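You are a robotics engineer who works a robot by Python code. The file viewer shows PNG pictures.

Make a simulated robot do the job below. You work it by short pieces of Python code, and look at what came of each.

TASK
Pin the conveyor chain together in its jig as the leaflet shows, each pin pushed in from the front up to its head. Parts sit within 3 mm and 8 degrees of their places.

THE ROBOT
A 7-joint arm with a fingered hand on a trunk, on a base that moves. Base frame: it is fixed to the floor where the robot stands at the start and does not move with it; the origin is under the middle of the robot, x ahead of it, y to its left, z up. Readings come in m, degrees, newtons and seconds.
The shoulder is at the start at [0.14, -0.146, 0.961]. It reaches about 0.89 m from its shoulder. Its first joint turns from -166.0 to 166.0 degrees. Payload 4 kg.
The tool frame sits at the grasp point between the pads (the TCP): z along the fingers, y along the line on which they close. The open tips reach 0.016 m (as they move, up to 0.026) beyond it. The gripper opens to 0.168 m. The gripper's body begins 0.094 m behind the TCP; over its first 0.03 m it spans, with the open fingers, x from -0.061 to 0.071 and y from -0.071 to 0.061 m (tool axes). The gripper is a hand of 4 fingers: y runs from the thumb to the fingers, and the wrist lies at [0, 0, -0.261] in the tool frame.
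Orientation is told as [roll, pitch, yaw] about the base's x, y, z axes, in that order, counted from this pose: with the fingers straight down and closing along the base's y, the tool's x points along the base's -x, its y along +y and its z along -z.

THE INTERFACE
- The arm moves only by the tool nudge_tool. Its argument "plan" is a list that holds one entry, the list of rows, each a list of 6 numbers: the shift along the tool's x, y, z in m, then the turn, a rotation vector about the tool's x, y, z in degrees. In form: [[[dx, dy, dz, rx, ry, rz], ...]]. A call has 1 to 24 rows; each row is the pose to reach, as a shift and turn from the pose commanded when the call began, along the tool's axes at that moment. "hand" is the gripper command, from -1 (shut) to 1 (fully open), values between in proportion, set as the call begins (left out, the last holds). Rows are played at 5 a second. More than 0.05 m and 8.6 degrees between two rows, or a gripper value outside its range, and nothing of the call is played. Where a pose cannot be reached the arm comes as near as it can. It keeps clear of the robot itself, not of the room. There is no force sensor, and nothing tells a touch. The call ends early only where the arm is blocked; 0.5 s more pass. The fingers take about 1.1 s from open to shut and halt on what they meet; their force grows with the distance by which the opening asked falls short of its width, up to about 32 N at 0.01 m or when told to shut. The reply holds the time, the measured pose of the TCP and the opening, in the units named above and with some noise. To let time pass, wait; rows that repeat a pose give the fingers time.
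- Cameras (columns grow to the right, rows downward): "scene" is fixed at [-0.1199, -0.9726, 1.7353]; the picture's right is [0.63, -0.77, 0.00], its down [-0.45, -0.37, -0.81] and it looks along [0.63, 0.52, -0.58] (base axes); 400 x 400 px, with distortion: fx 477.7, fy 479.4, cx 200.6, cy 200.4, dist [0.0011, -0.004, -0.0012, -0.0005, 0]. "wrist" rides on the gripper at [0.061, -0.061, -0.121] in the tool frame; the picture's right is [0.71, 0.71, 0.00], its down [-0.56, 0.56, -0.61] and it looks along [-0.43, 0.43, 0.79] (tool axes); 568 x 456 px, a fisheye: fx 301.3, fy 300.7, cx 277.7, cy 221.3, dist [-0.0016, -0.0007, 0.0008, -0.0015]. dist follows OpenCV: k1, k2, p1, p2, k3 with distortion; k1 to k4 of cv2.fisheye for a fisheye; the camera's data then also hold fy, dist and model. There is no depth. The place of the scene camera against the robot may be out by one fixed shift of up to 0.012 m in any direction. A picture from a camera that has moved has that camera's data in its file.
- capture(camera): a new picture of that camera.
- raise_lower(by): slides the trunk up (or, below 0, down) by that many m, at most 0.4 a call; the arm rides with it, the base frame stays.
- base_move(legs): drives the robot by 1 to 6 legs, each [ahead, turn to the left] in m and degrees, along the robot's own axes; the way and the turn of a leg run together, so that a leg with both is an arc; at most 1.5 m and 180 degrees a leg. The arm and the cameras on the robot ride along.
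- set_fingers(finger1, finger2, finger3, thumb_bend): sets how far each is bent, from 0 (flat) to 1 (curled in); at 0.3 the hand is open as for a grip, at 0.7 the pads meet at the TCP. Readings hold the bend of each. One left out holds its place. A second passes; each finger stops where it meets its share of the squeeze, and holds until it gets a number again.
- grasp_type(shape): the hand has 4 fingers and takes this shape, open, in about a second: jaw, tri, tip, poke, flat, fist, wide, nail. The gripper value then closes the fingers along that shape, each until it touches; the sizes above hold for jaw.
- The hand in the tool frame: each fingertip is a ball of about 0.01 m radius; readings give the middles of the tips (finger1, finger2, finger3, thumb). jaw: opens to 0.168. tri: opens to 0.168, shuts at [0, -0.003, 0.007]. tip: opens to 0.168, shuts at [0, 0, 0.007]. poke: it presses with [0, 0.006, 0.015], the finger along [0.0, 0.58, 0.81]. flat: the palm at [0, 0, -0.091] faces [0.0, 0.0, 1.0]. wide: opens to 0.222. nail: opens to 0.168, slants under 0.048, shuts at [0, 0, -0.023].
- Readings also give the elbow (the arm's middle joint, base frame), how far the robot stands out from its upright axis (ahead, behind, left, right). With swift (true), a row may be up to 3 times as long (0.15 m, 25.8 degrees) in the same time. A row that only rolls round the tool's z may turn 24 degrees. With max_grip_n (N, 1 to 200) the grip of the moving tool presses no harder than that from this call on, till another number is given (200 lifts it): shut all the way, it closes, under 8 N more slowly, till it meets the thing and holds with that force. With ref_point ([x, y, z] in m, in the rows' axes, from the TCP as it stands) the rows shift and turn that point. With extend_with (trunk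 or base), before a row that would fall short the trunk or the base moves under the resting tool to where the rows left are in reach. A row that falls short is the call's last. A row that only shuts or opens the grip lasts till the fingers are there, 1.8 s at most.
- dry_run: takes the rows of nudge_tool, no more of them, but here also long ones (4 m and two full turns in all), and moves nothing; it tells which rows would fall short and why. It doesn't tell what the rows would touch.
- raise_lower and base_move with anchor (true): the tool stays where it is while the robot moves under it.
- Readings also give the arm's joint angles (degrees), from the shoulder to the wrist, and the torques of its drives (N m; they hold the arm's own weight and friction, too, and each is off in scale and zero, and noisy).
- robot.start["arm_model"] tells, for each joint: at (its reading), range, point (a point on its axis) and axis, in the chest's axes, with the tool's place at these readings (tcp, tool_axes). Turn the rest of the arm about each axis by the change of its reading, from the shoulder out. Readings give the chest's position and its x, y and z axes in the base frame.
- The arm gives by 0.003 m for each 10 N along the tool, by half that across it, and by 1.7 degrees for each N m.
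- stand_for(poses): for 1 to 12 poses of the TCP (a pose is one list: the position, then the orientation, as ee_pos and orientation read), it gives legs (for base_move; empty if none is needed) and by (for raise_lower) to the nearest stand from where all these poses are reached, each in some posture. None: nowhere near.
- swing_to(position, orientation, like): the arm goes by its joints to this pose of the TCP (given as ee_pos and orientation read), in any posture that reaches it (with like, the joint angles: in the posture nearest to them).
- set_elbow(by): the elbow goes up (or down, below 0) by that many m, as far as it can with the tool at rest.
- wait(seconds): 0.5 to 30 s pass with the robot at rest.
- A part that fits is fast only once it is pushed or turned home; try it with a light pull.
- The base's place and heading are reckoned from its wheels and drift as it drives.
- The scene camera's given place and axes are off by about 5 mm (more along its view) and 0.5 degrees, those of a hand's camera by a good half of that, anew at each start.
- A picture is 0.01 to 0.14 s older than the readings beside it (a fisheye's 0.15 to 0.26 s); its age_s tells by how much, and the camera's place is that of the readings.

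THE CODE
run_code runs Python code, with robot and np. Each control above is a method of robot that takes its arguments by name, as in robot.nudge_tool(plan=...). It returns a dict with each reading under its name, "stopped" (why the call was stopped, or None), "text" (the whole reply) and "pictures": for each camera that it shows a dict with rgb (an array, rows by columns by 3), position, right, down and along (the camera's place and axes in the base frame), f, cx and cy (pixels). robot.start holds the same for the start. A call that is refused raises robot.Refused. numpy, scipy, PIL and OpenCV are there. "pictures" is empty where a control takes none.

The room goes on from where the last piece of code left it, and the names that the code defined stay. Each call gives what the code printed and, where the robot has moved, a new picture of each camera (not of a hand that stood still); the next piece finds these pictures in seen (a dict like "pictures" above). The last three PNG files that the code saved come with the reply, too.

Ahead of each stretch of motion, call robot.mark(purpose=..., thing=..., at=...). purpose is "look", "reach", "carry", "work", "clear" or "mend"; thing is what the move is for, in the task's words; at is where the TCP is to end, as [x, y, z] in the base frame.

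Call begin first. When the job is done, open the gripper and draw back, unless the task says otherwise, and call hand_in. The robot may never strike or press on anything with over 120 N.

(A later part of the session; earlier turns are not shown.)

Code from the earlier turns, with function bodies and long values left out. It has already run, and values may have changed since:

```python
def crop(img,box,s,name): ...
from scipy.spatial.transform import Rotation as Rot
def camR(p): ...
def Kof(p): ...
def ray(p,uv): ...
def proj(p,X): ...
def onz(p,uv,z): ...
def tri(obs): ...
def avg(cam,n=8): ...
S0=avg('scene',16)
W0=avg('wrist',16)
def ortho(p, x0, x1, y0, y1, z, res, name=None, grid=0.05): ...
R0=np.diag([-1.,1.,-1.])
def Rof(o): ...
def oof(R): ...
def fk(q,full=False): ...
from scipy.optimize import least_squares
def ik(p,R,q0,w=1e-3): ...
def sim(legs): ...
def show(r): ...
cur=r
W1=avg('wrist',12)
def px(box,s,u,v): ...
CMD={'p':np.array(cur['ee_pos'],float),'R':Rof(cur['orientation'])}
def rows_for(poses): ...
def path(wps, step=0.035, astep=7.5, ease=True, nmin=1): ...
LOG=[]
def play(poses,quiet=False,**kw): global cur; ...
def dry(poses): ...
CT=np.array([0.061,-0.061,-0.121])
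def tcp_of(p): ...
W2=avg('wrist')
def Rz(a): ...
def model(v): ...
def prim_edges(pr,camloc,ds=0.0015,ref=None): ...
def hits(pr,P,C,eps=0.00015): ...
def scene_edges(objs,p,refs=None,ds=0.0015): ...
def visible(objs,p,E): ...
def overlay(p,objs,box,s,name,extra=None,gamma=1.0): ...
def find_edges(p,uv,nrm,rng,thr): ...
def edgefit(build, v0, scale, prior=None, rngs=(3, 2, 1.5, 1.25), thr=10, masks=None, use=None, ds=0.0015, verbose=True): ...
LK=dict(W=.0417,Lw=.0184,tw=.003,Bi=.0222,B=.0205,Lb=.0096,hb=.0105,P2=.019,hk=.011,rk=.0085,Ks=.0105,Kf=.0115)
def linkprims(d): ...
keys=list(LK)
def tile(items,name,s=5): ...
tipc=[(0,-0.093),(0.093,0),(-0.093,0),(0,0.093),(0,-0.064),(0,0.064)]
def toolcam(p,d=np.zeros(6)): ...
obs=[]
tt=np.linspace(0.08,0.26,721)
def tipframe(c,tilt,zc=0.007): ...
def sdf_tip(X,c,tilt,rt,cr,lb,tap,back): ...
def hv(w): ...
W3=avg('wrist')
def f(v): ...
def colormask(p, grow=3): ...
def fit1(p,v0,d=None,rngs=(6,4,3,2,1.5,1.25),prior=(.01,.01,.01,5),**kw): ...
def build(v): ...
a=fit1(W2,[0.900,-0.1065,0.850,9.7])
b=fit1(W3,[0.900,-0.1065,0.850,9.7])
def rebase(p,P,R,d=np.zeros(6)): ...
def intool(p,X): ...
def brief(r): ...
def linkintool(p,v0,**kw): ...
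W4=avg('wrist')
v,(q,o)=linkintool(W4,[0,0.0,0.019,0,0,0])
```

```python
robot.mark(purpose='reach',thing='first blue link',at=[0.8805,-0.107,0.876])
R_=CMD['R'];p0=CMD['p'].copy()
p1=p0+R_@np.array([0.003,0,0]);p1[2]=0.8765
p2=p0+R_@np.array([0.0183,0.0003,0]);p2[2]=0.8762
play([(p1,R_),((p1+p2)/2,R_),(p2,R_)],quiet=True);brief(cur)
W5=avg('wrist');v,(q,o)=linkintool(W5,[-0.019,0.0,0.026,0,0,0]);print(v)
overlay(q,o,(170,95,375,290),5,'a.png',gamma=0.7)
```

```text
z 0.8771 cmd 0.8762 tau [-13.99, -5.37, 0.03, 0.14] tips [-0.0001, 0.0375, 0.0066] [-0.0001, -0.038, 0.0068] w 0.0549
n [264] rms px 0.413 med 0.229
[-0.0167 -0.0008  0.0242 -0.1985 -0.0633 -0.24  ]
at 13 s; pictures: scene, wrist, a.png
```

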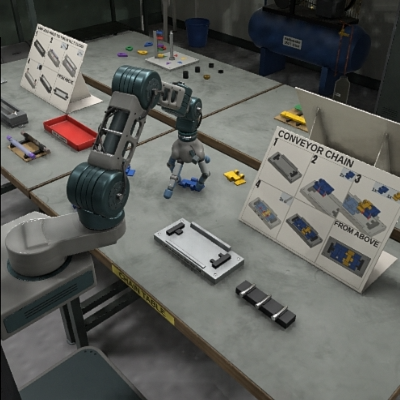

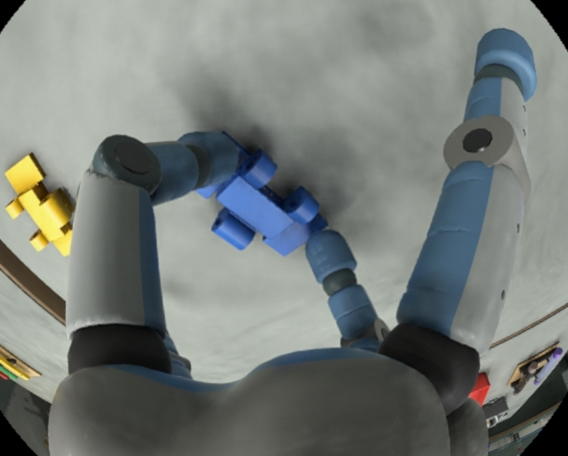

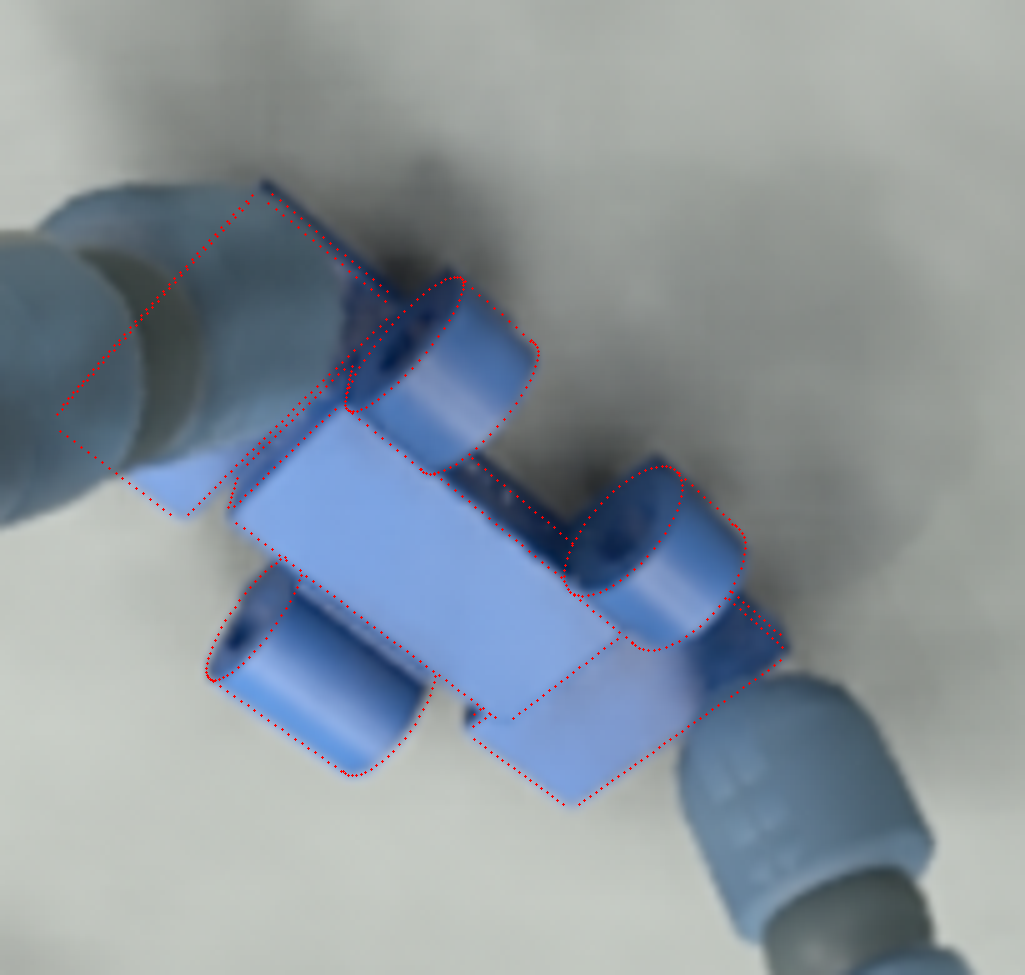

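```python
print(cur['ee_pos'],cur['orientation'],CMD['p']);P,R=tcp_of(W5);print(P,oof(R),P+R@v[:3]);P,R=tcp_of(W4);print(P,oof(R),P+R@np.array([-0.0006,-0.0001,0.0222]))
W5b=robot.capture(camera='wrist')['pictures']['wrist'];print(W5b['age_s'])
tile([(W3,(170,115,260,205)),(W4,(170,115,260,205)),(W5,(170,115,260,205)),(W3,(285,215,375,305)),(W4,(285,215,375,305)),(W5,(285,215,375,305))],'a.png',5)
S5=avg('scene');crop(S5['rgb'],(160,155,225,200),18,'b.png')
```

```text
[0.8804, -0.1069, 0.8771] [0.0, 0.2, 9.4] [ 0.8804 -0.1072  0.8762]
[ 0.8797 -0.1083  0.8774] [-0.0615  0.1449  9.4345] [ 0.8962 -0.1064  0.8531]
[ 0.8993 -0.1064  0.8713] [-0.2047  0.0207  9.3365] [ 0.8999 -0.1065  0.8491]
0.227
at 13 s; pictures: a.png, b.png
```

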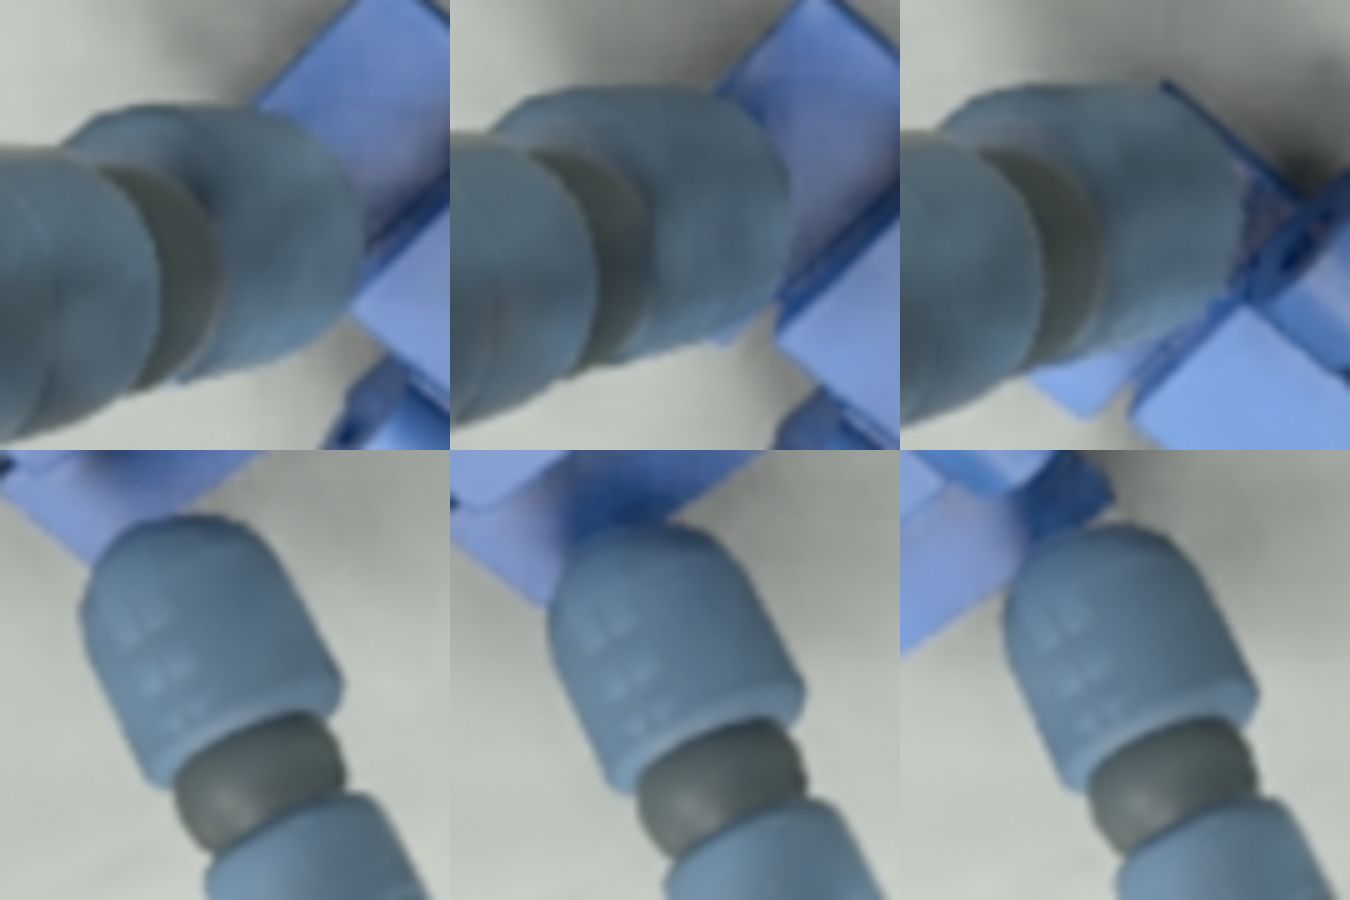

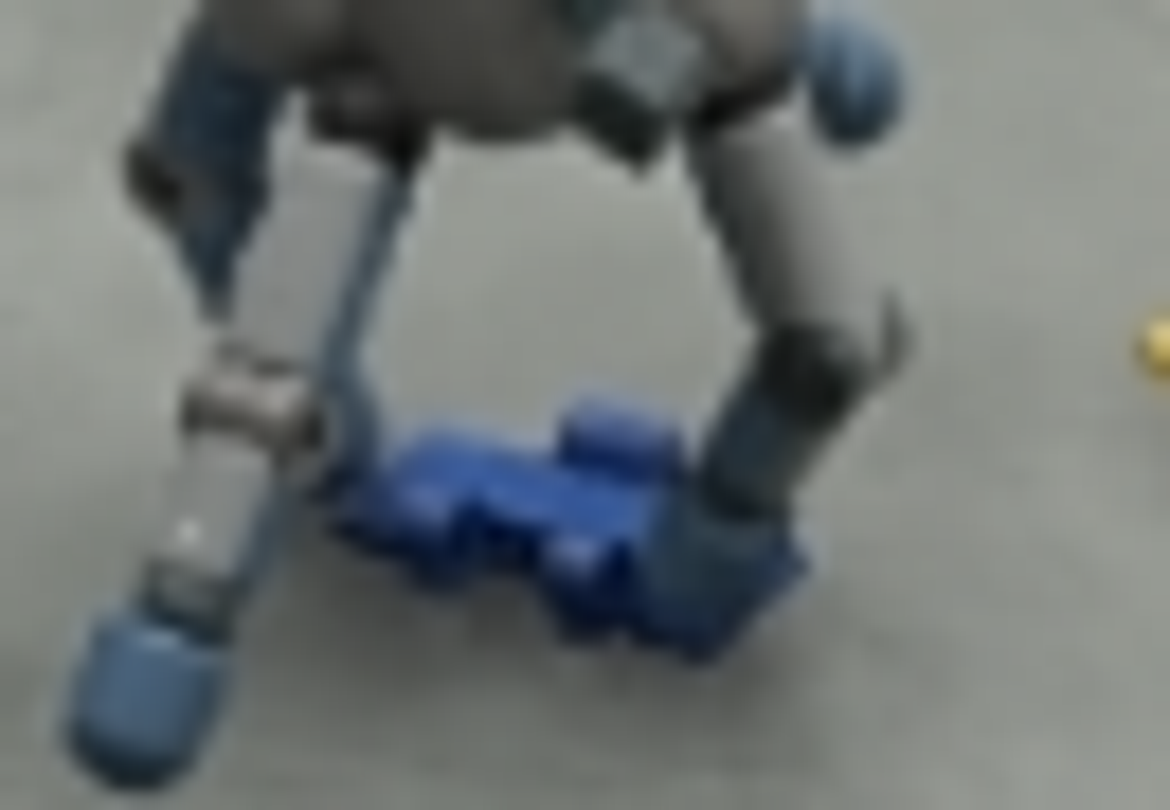

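```python
obs=obs[:6];tipc=tipc[:6]
for c,bx,of,cc in (([(590,86),(630,84),(675,86),(715,94),(750,115),(778,150),(790,195),(786,250),(765,298),(720,330),(670,352)],(170,115),(450,0),(0,-0.0371)),([(598,765),(572,705),(549,640),(553,592),(578,552),(615,529),(660,523),(700,533),(735,565),(762,615),(788,660)],(285,215),(450,450),(0,0.0371))):
    uv=np.array([px(bx,5,*(np.array(u)-of)) for u in c]);t=np.gradient(uv,axis=0);t/=np.linalg.norm(t,axis=1,keepdims=True);n=np.c_[-t[:,1],t[:,0]]
    off,ok,g=find_edges(W4,uv,n,1.0,4);obs.append((uv+off[:,None]*n)[ok]);tipc.append(cc)
def sdf_tip(X,c,tilt,rt,cr,lb,el,back):
    o,A=tipframe(c,tilt);D=(X-o)@A.T
    hh=(lb-cr-D[...,2])
    rho=np.hypot((D[...,0]-back)*(1+el),D[...,1])-(rt-cr);h=-hh
    return np.hypot(np.maximum(rho,0),np.maximum(h,0))+np.minimum(np.maximum(rho,h),0)-cr+np.maximum(0,-0.022-D[...,2])
for sg in (0.002,0.0001):
  def f(v):
    q=toolcam(W1,v[:6]);res=[]
    for k,(uv,c) in enumerate(zip(obs,tipc)):
        d=ray(q,uv);X=q['position']+d[:,None,:]*tt[None,:,None]
        res.append(sdf_tip(X,c,v[6] if k<4 else v[7] if k<6 else v[8],*v[9:]).min(1)*1e3)
    return np.r_[np.concatenate(res),0.15*v[:2]/0.002,0.15*v[2]/sg,0.15*v[3:6]/0.004,0.15*v[13]/0.002]
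  s=least_squares(f,[0]*6+[0.2,-0.2,-0.6,0.0115,0.008,0.009,0.0,0.0],x_scale=[.001]*3+[.003]*3+[.05]*3+[.001]*3+[.03,.001],bounds=([-1]*9+[0.008,0.002,0.002,-0.3,-0.004],[1]*9+[0.014,0.014,0.02,0.3,0.004]),loss='soft_l1',f_scale=0.3)
  print(s.x[:3]*1e3,np.degrees(s.x[3:9]),s.x[9:]*1e3,np.sqrt(np.mean(s.fun**2)));print(s.fun.round(2))
  if sg==0.002: tipfit=s.x.copy()
```

```text
[ 2.4283 -0.2823  3.6052] [  0.0351   0.0781   0.0334  15.9124 -12.3071 -29.9488] [12.1265 11.4978 10.2774 -5.5587  3.1156] 0.2279324516429521
[-0.14 -0.07 -0.08 -0.05  0.04  0.04 -0.07 -0.05 -0.15 -0.07 -0.16 -0.01 -1.42  0.02 -0.05 -0.03  0.04  0.03 -0.04 -0.03  0.05 -0.03 -0.06  0.02
 -0.12 -0.04 -0.01 -0.39  0.27  0.11 -0.2  -0.05  0.07 -0.75 -0.18 -0.03  0.27 -0.01  0.21 -0.1   0.09 -0.08 -0.   -0.02  0.07 -0.12  0.06  0.12
  0.05  0.14  0.19  0.02 -0.02 -0.03  0.15  0.22  0.14  0.32 -0.4  -0.19 -0.14  0.15  0.09  0.11  0.22  0.38  0.08  0.09 -0.27 -0.05  0.14 -0.33
  0.08  0.2   0.29  0.22 -0.14 -0.01 -0.13  0.04  0.18 -0.02  0.27  0.02  0.05  0.02  0.23]
[ 2.9266 -0.7864  2.1757] [  0.1099   0.1801   0.0435  15.5058 -11.5683 -27.1938] [ 12.2078  11.3215  10.5192 -14.6595   4.    ] 0.4275143025164248
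[-0.22 -0.08 -0.    0.01  0.11  0.11 -0.02 -0.05 -0.21 -0.19 -0.33 -0.12 -1.52 -0.17 -0.19 -0.11  0.01  0.04 -0.01  0.02  0.12 -0.01 -0.12  0.06
 -0.05  0.08  0.12 -0.29  0.34  0.13 -0.21 -0.07  0.1  -0.74 -0.2  -0.05  0.29  0.05  0.29 -0.02  0.14 -0.06  0.01 -0.09 -0.05 -0.24 -0.03  0.04
 -0.02  0.1   0.2   0.03 -0.08 -0.02  0.21  0.2   0.06  0.23 -0.49 -0.27 -0.18  0.17  0.13  0.22  0.12  0.12 -0.02  0.08 -0.2   0.1   0.36 -0.04
  0.14  0.11  0.36  0.36 -0.08  0.01 -0.21  0.14  0.22 -0.06  3.26  0.07  0.12  0.03  0.3 ]
at 13 s; pictures: none, as the robot has not moved
```

```python
crop(S0['rgb'],(148,212,250,290),12,'a.png')
crop(W1['rgb'],(200,130,305,205),11,'b.png')
crop(W1['rgb'],(120,22,200,135),9,'c.png')
```

```text
at 13 s; pictures: a.png, b.png, c.png
```

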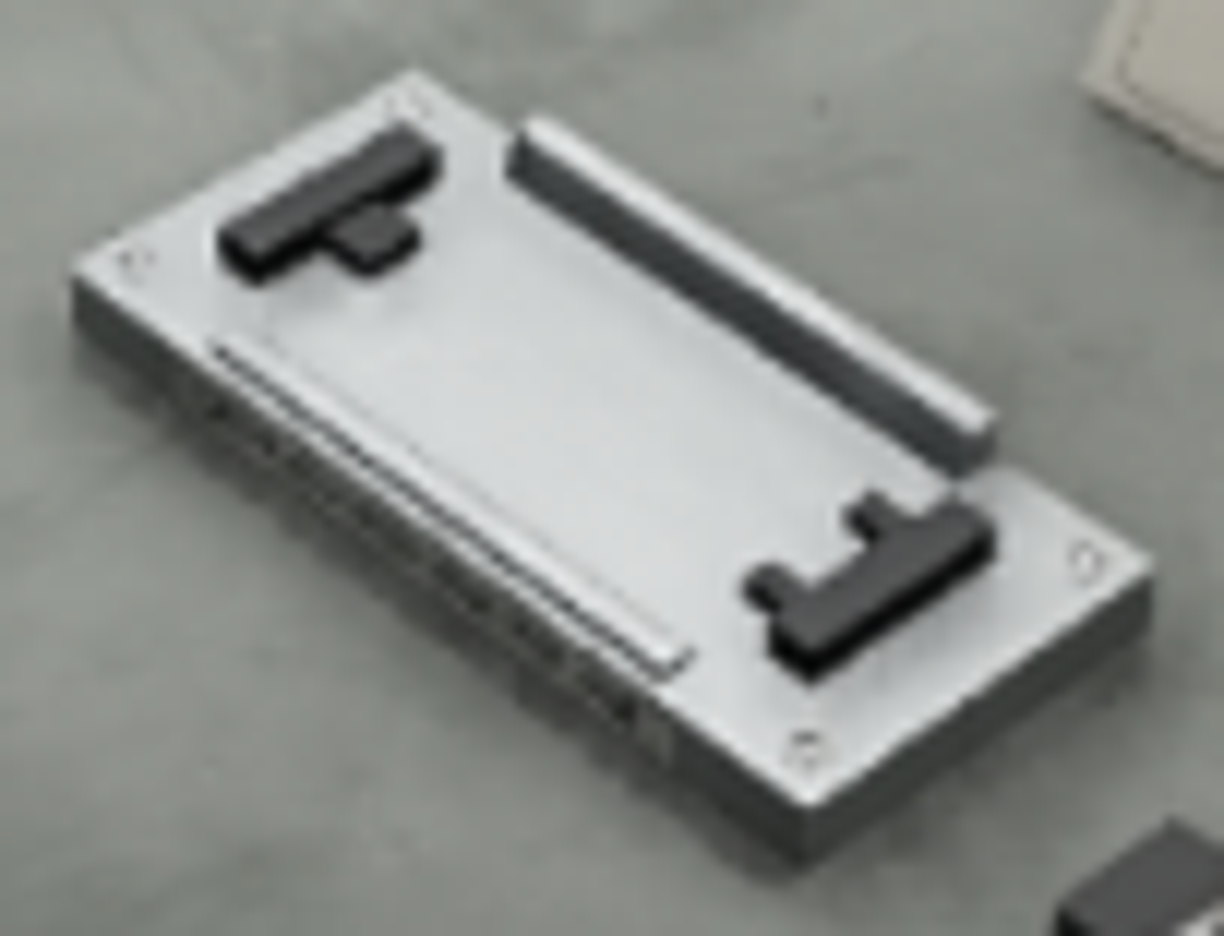

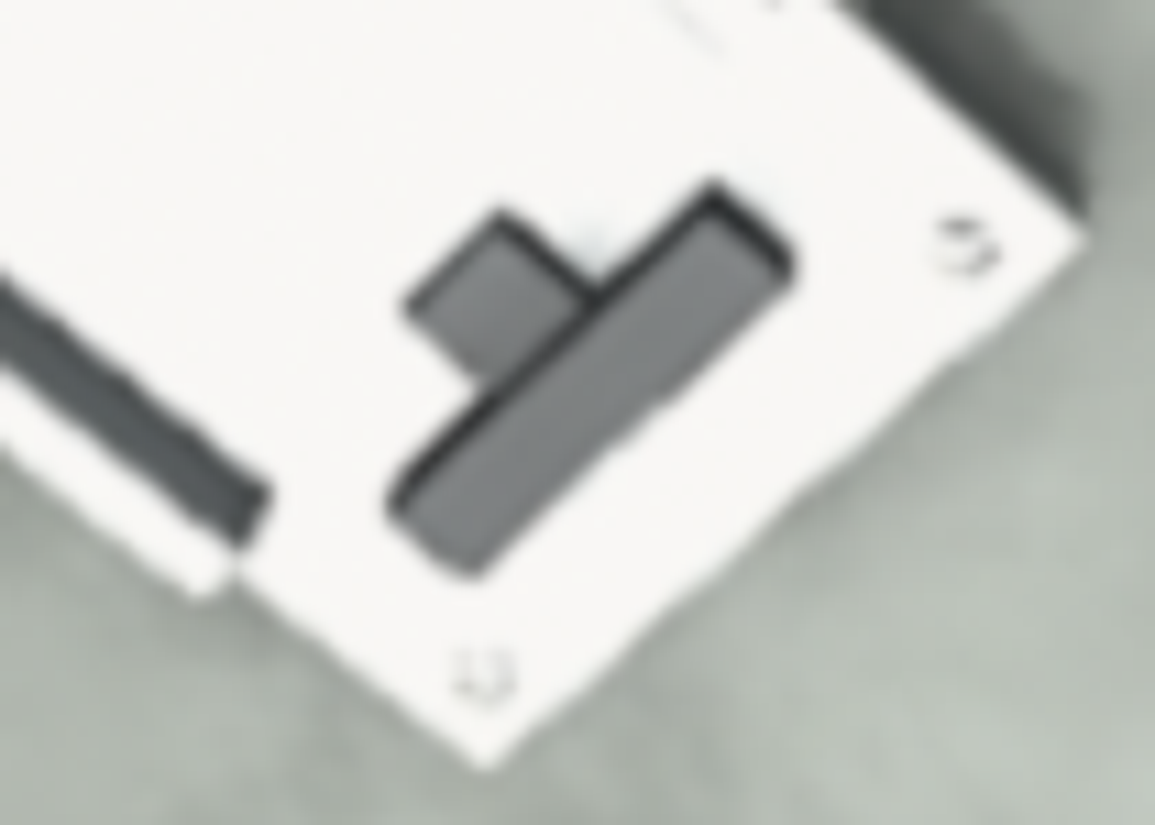

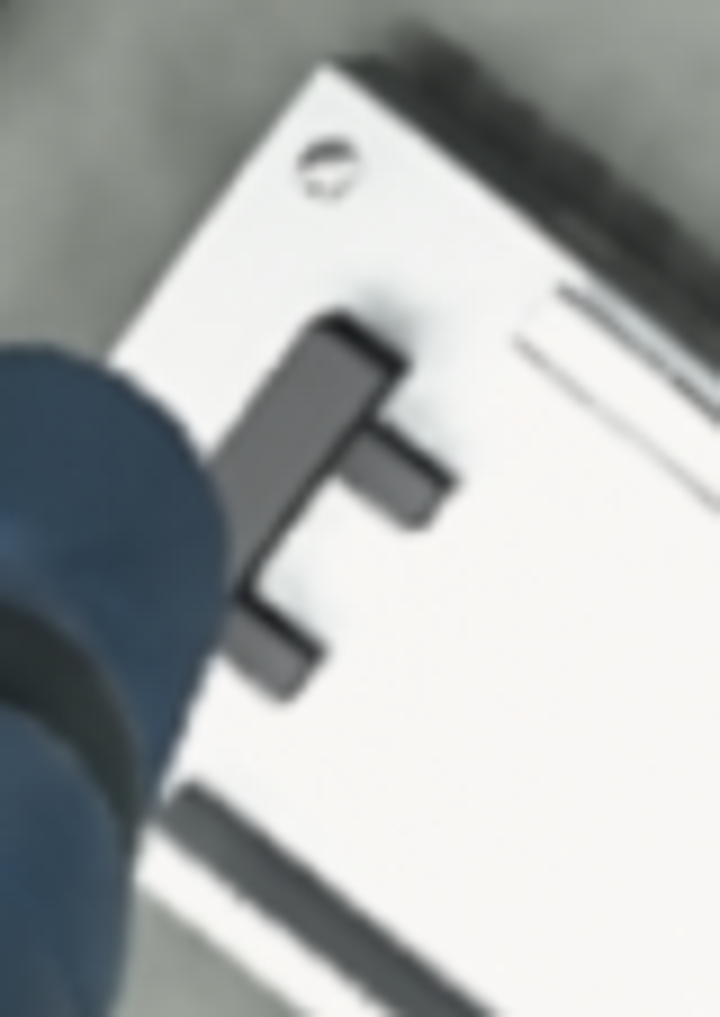

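```python
DCAM=tipfit[:6].copy()
def true_tool(v): # link centre seen with the nominal camera -> with the calibrated one
    return CT+DCAM[:3]+Rot.from_rotvec(DCAM[3:]).as_matrix()@(np.array(v[:3])-CT)
print(true_tool(v))
R_=CMD['R'];t=true_tool(v)
p2=CMD['p']+R_@np.array([t[0]-0.0215,t[1],0]);p2[2]=0.8747
robot.mark(purpose='reach',thing='first blue link',at=p2.round(4).tolist())
p1=CMD['p']+0.8*(p2-CMD['p']);p1[2]=0.8765
play(path([(p1,R_),(p2,R_)],step=0.014),quiet=True);brief(cur)
W6=avg('wrist');v,(q,o)=linkintool(W6,[0.019,0.0,0.0227,0,0,0]);print(v,true_tool(v))
overlay(q,o,(170,65,395,270),5,'a.png',gamma=0.7)
```

```text
[-0.0141 -0.0012  0.028 ]
z 0.8762 cmd 0.8747 tau [-15.66, -5.13, 0.18, 0.02] tips [-0.0001, 0.0375, 0.0066] [-0.0001, -0.038, 0.0068] w 0.0549
n [357] rms px 0.364 med 0.25
[ 0.0149  0.0001  0.0237 -0.1653 -0.1161  0.1205] [ 0.0175 -0.0003  0.0274]
at 14 s; pictures: scene, wrist, a.png
```

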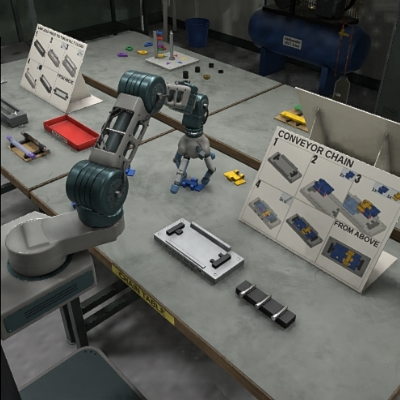

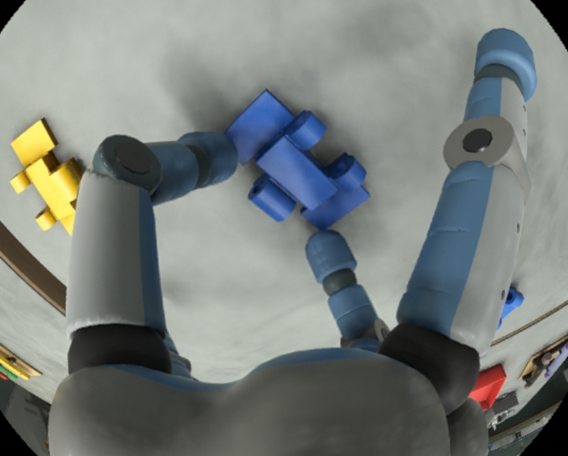

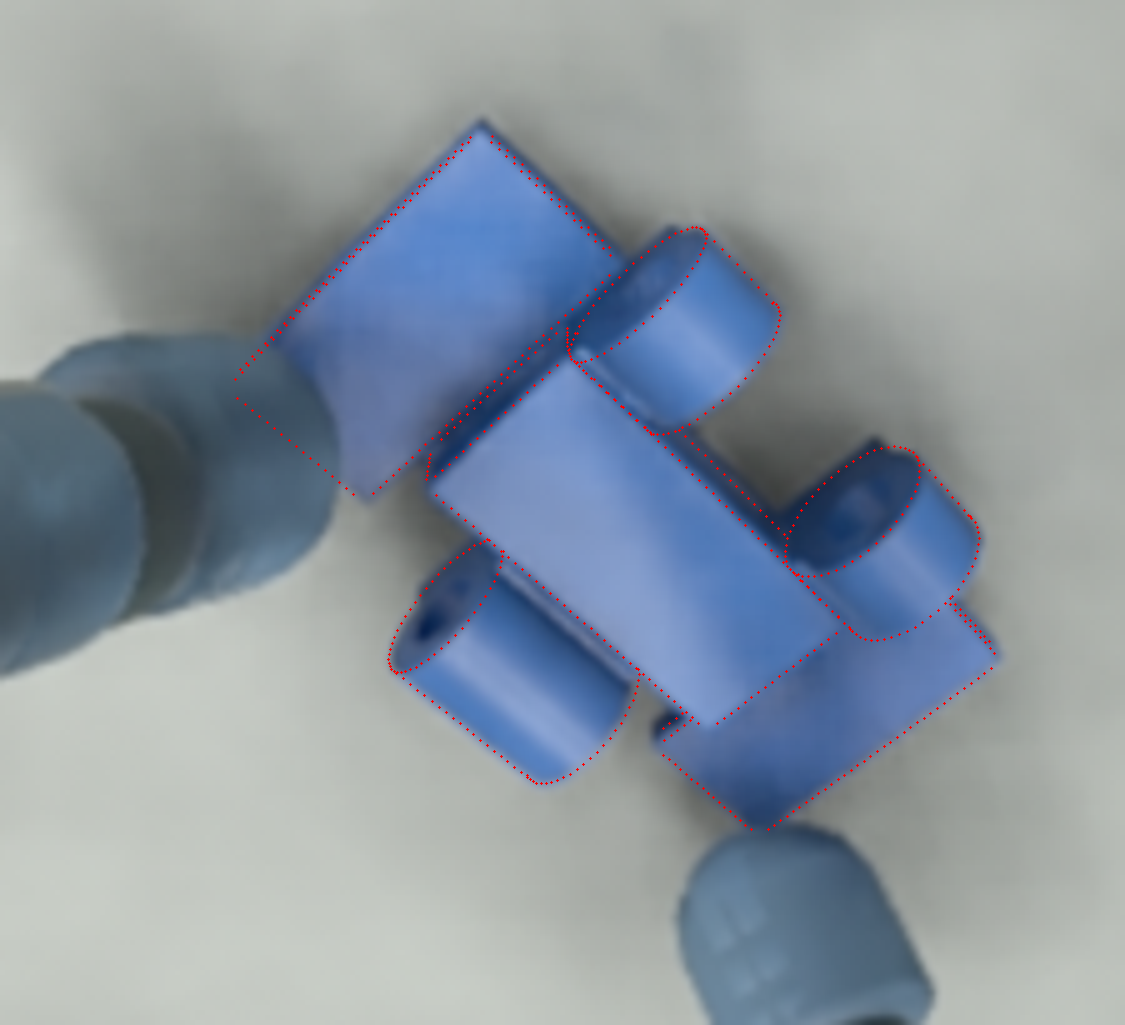

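```python
for lg in LOG: print(lg[0],oof(lg[1]).round(1),lg[2],lg[3],((np.array(lg[2])-lg[0])*1e3).round(1))
print([tcp_of(p)[0] for p in (W3,W4,W5,W6)])
# yellow link as a fixed landmark, in the tool frame
def ycent(p):
    I=np.asarray(p['rgb'],float);m=(I[...,0]-I[...,2]>70)&(I[...,1]-I[...,2]>55);m[:,70:]=0;m[260:]=0
    ys,xs=np.nonzero(m);return xs.min(),ys.min()
tile([(p,(0,105,90,195)) for p in (W3,W4,W5,W6)],'a.png',5)
S6=avg('scene')
```

```text
[ 0.885 -0.112  0.935] [0. 0. 7.] [0.8861, -0.1115, 0.9356] [0.0, 0.0, 7.2] [1.1 0.5 0.6]
[ 0.899 -0.106  0.88 ] [0.  0.  9.5] [0.899, -0.1056, 0.8808] [-0.1, 0.4, 9.4] [0.  0.4 0.8]
[ 0.8985 -0.1045  0.869 ] [0.  0.  9.5] [0.8991, -0.1055, 0.8736] [-0.1, 0.1, 9.3] [ 0.6 -1.   4.6]
[ 0.8804 -0.1072  0.8762] [0.  0.  9.5] [0.8804, -0.1069, 0.8771] [0.0, 0.2, 9.4] [-0.   0.3  0.9]
[ 0.9157 -0.1025  0.8747] [0.  0.  9.5] [0.9167, -0.1027, 0.8762] [0.0, 0.3, 9.4] [ 1.  -0.2  1.5]
[array([ 0.8996, -0.1066,  0.8802]), array([ 0.8993, -0.1064,  0.8713]), array([ 0.8797, -0.1083,  0.8774]), array([ 0.915 , -0.1014,  0.8747])]
at 14 s; pictures: a.png
```

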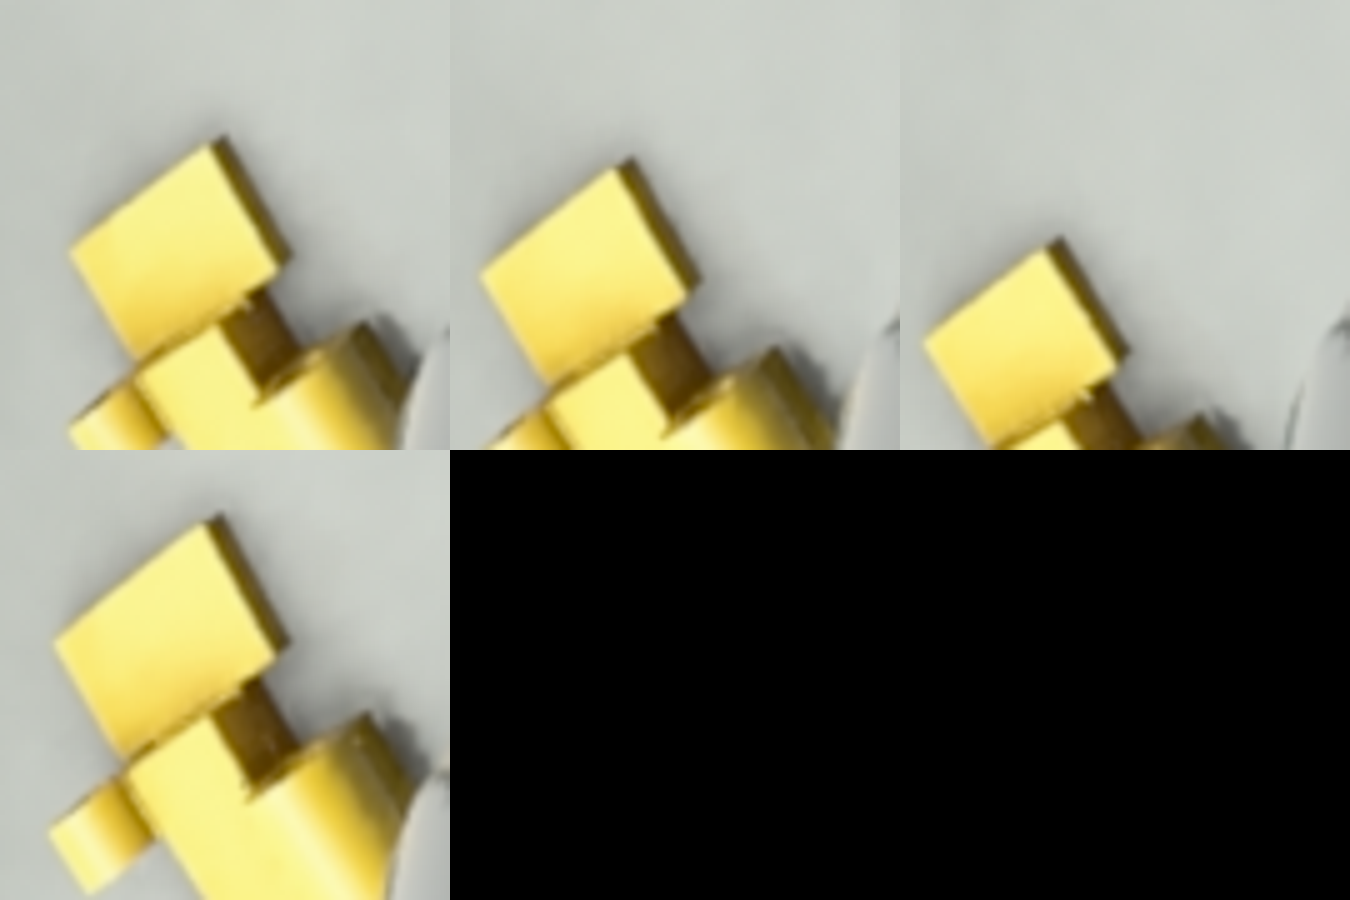

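```python
def onz_t(p,uv,z):
    q=toolcam(p);d=ray(q,uv);return q['position']+d*((z-q['position'][2])/d[:,2])[:,None]
Y={'3':(W3,[(210,146),(70,252),(279,270)],0.0302),'4':(W4,[(165,168),(30,276),(240,297)],0.0222),'5':(W5,[(145,250),(25,343),(218,370)],0.0242),'6':(W6,[(203,72),(55,192),(277,205)],0.0237)}
for k,(p,uv,z) in Y.items(): print(k,onz_t(p,[px((0,105),5,*u) for u in uv],z-0.0025).mean(0))
```

```text
3 [-0.0917 -0.1363  0.0277]
4 [-0.0921 -0.1375  0.0197]
5 [-0.108  -0.1376  0.0217]
6 [-0.0768 -0.1377  0.0212]
at 14 s; pictures: none, as the robot has not moved
```

```python
print(cur['clock']);r=robot.wait(seconds=0.5);print(r['clock'],r['ee_pos'],r['orientation'])
W7=avg('wrist');v,(q,o)=linkintool(W7,[0.017,0.0,0.0227,0,0,0]);print(v,true_tool(v),tcp_of(W7)[0])
```

```text
14.1
14.6 [0.9166, -0.1027, 0.8763] [-0.1, 0.3, 9.4]
n [361] rms px 0.37 med 0.255
[ 0.0172  0.      0.0232 -0.1378 -0.1296  0.3666] [ 0.0198 -0.0004  0.0269] [ 0.9154 -0.1028  0.8744]
at 15 s; pictures: scene, wrist
```

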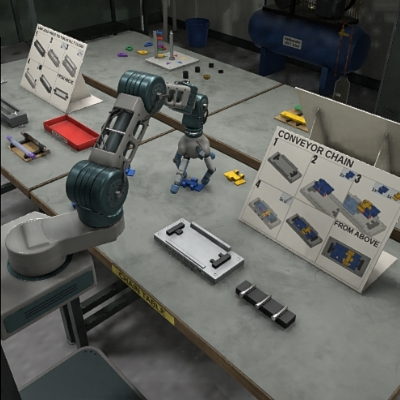

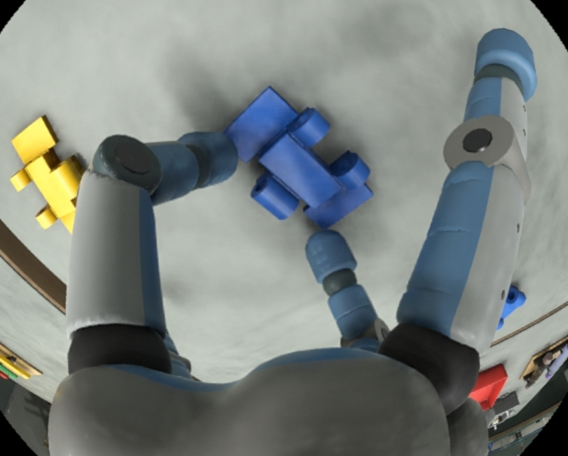

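```python
R_=CMD['R'];p=CMD['p']+R_@np.array([-0.0017,-0.0002,0.0007])
play([(p,R_)],hand=hv(0.034),quiet=True);brief(cur)
play([(p,R_)]*3,hand=-1,max_grip_n=16,quiet=True);brief(cur)
W8=avg('wrist');v,(q,o)=linkintool(W8,[0.019,0.0,0.0227,0,0,0]);print(v,true_tool(v))
overlay(q,o,(170,65,395,270),5,'a.png',gamma=0.7)
```

```text
z 0.8736 cmd 0.874 tau [-15.91, -5.0, 0.1, -0.01] tips [0.0002, 0.0301, 0.007] [-0.0003, -0.0293, 0.0064] w 0.0379
z 0.8739 cmd 0.874 tau [-15.64, -5.36, 0.12, 0.08] tips [0.0, 0.0168, 0.0057] [0.0005, -0.0164, 0.0055] w 0.0152
n [321] rms px 0.355 med 0.275
[ 0.0189  0.0021  0.0219  0.7974 -0.1721 -1.0721] [0.0215 0.0017 0.0256]
at 17 s; pictures: scene, wrist, a.png
```

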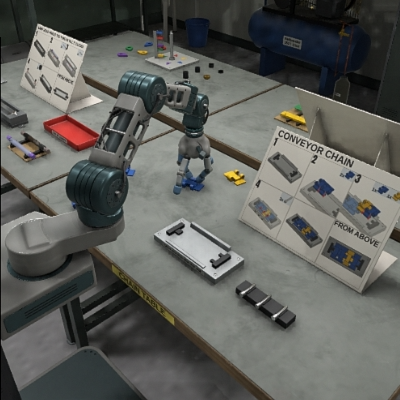

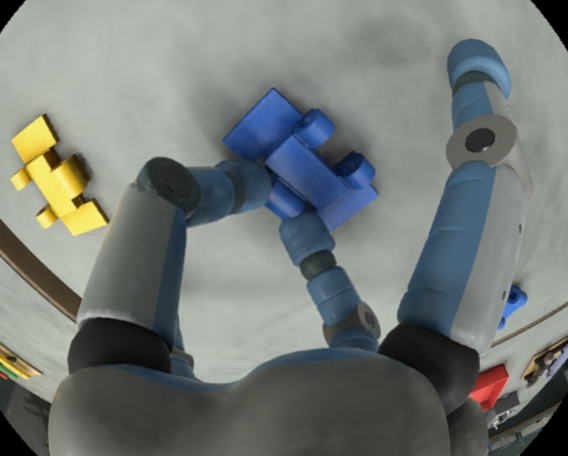

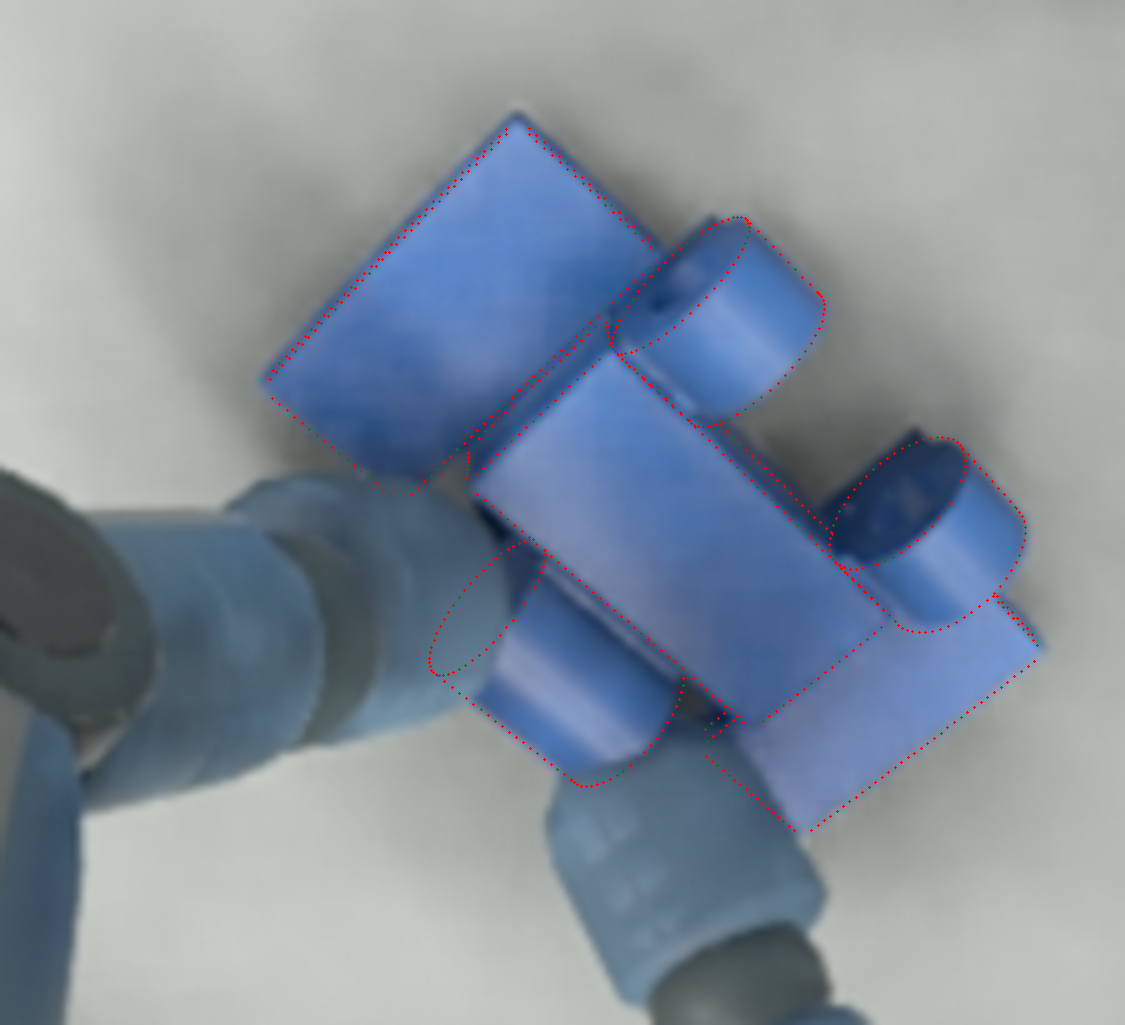

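```python
print(cur['fingertips'],cur['bend'])
for k in LK: LK[k]*=0.976
def calcam(p):
    q=toolcam(p,DCAM);q['mask']=colormask(p);return q
def linkintool(p,v0,**kw):
    q=calcam(p)
    def bld(v): return [(q,[(Rot.from_rotvec(np.radians([v[4],v[5],0])).as_matrix()@R0@Rz(v[3]),v[:3],linkprims(LK))])]
    v=edgefit(bld,v0,[.001]*3+[1]*3,prior=kw.pop('prior',[.01]*3+[5,5,5]),rngs=kw.pop('rngs',(6,4,3,2,1.5,1.25)),**kw)
    return v,bld(v)[0]
print(linkintool(W8,[0.022,0.0,0.022,0,0,0])[0])
R_=CMD['R'];p=CMD['p'].copy()
robot.mark(purpose='carry',thing='first blue link',at=[0.66,-0.30,0.90])
play([(p+[0,0,z],R_) for z in (0.004,0.011,0.018,0.02,0.02)],quiet=True);brief(cur)
W9=avg('wrist');v,(q,o)=linkintool(W9,[0.022,0.0,0.022,0,0,0]);print(v)
overlay(q,o,(170,65,395,270),5,'a.png',gamma=0.7)
S9=avg('scene');crop(S9['rgb'],(165,150,230,200),16,'b.png')
```

```text
[[0.1097, 0.0003, -0.0015], [0.0, 0.0168, 0.0057], [-0.1073, 0.0001, 0.0009], [0.0005, -0.0164, 0.0055]] [0.18, 0.67, 0.19, 0.66]
n [320] rms px 0.368 med 0.283
[ 0.0225  0.0002  0.0221  0.7769 -0.1025 -0.9769]
z 0.8947 cmd 0.894 tau [-15.3, -5.86, 0.08, 0.16] tips [0.0, 0.0168, 0.0057] [0.0005, -0.0164, 0.0055] w 0.0152
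n [146] rms px 0.47 med 0.351
[ 0.0207 -0.0018  0.0213 -0.5084  3.1994  1.3682]
at 18 s; pictures: scene, wrist, a.png, b.png
```

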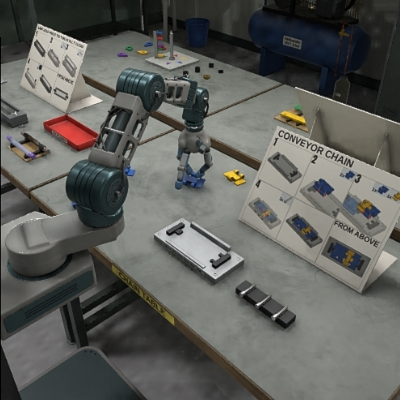

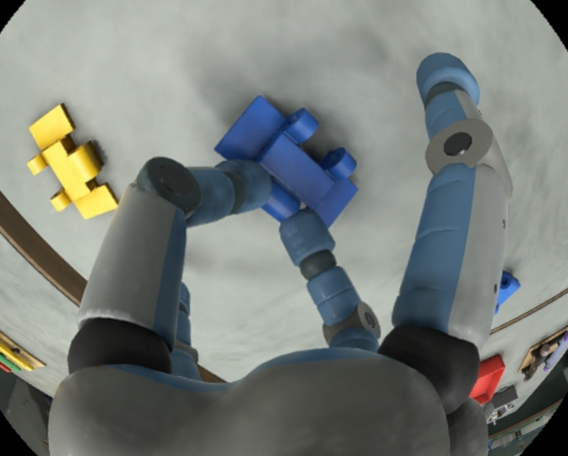

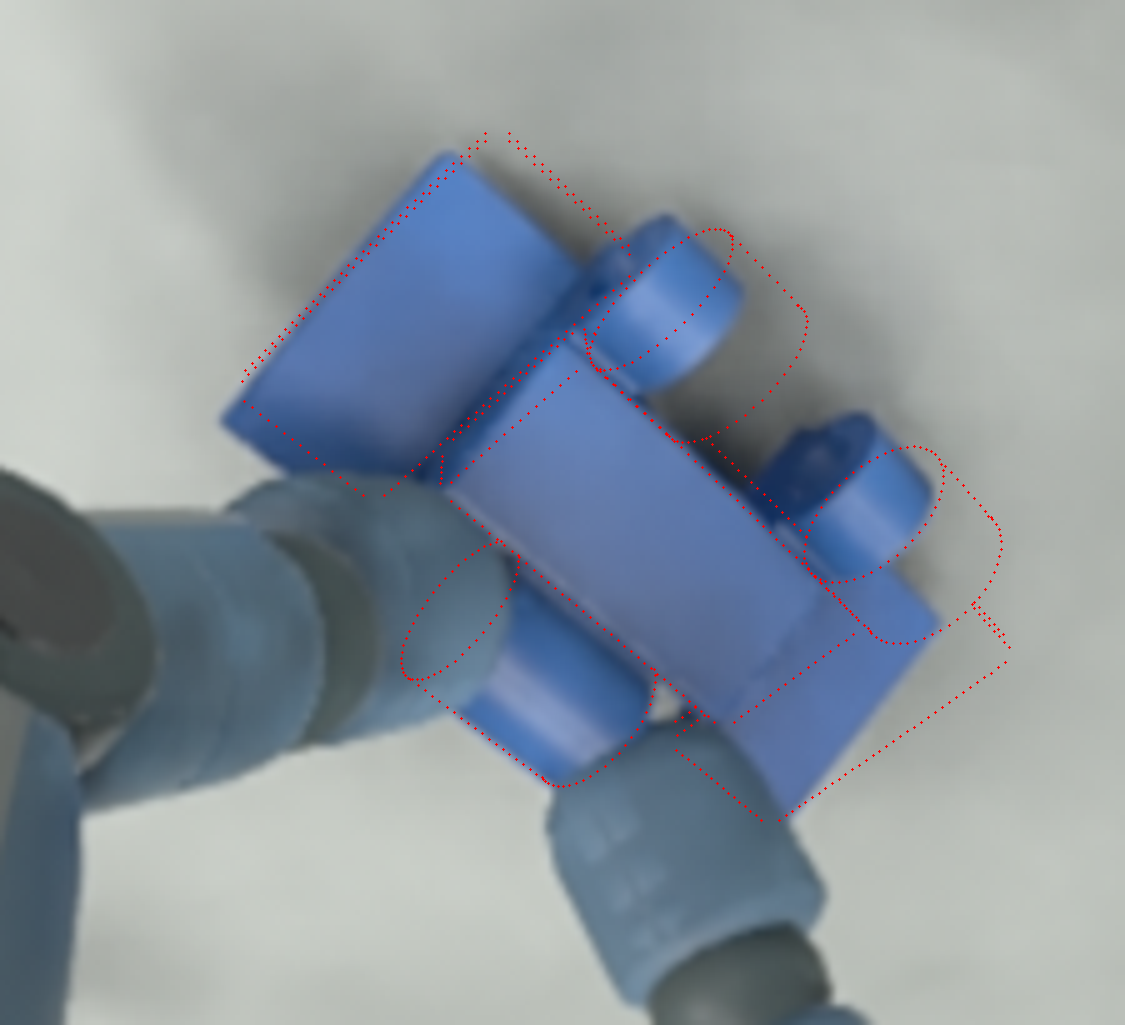

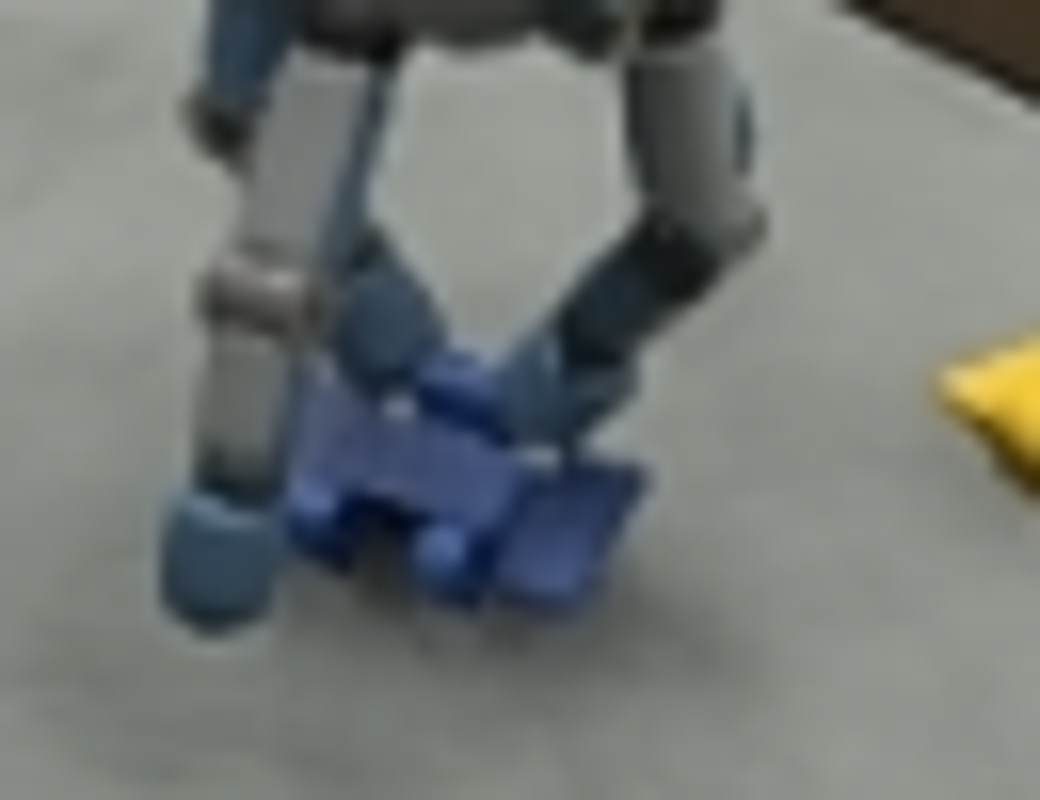

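```python
show(cur)
def Tlink(v): return Rot.from_rotvec(np.radians([v[4],v[5],0])).as_matrix()@R0@Rz(v[3]),np.array(v[:3])
best=[]
for a in (22,28,34):
    piv=np.array([0,0,0.007]);Ry=Rot.from_rotvec(np.radians([0,-a,0])).as_matrix()
    c=piv+Ry@(np.array([0.0225,0,0.0221])-piv)
    v,(q,o)=linkintool(W9,[*c,0.5,0,-a],prior=[.01]*3+[5,5,10]);print(a,c,v);best.append((v,q,o))
v,q,o=best[1];overlay(q,o,(170,65,395,270),5,'a.png',gamma=0.7)
v8=linkintool(W8,[0.022,0.0,0.022,0,0,0])[0]
Ra,ta=Tlink(v8);Rb,tb=Tlink(v)
X=np.linalg.lstsq((Ra-Rb)[:,[0,2]],tb-ta,rcond=None)[0];print('pivot in link',X,'in tool',Ra@[X[0],0,X[1]]+ta)
```

```text
{'stopped': None, 'clock': 18.2, 'ee_pos': [0.9189, -0.1025, 0.8947], 'orientation': [-0.1, 0.2, 9.4], 'grip_width': 0.0152, 'bend': [0.26, 0.67, 0.27, 0.66], 'fingertips': [[0.0982, 0.0002, 0.0041], [0.0, 0.0168, 0.0057], [-0.0973, -0.0003, 0.0046], [0.0005, -0.0164, 0.0055]], 'joint angles': [17.9, -34.7, 41.6, 79.7, 0.1, 58.8, -89.7], 'joint torques': [-0.42, 0.59, -15.3, -5.86, 0.08, 0.16, 0.07], 'robot x, y, heading': [0.2514, -0.1009, -7.2], 'chest position': [0.2508, -0.1041, 1.1006], 'trunk travel left (down, up)': [-0.585, 0.005]}
n [311] rms px 0.399 med 0.263
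22 [0.0152 0.     0.0294] [  0.014   -0.0008   0.0292   0.6014   0.5836 -27.2293]
n [311] rms px 0.399 med 0.263
28 [0.0128 0.     0.0309] [  0.014   -0.0008   0.0292   0.6007   0.5844 -27.2352]
n [311] rms px 0.399 med 0.261
34 [0.0102 0.     0.0321] [  0.014   -0.0008   0.0292   0.6      0.5852 -27.2406]
n [320] rms px 0.368 med 0.283
pivot in link [0.0197 0.0144] in tool [0.003  0.0004 0.0074]
at 18 s; pictures: a.png
```

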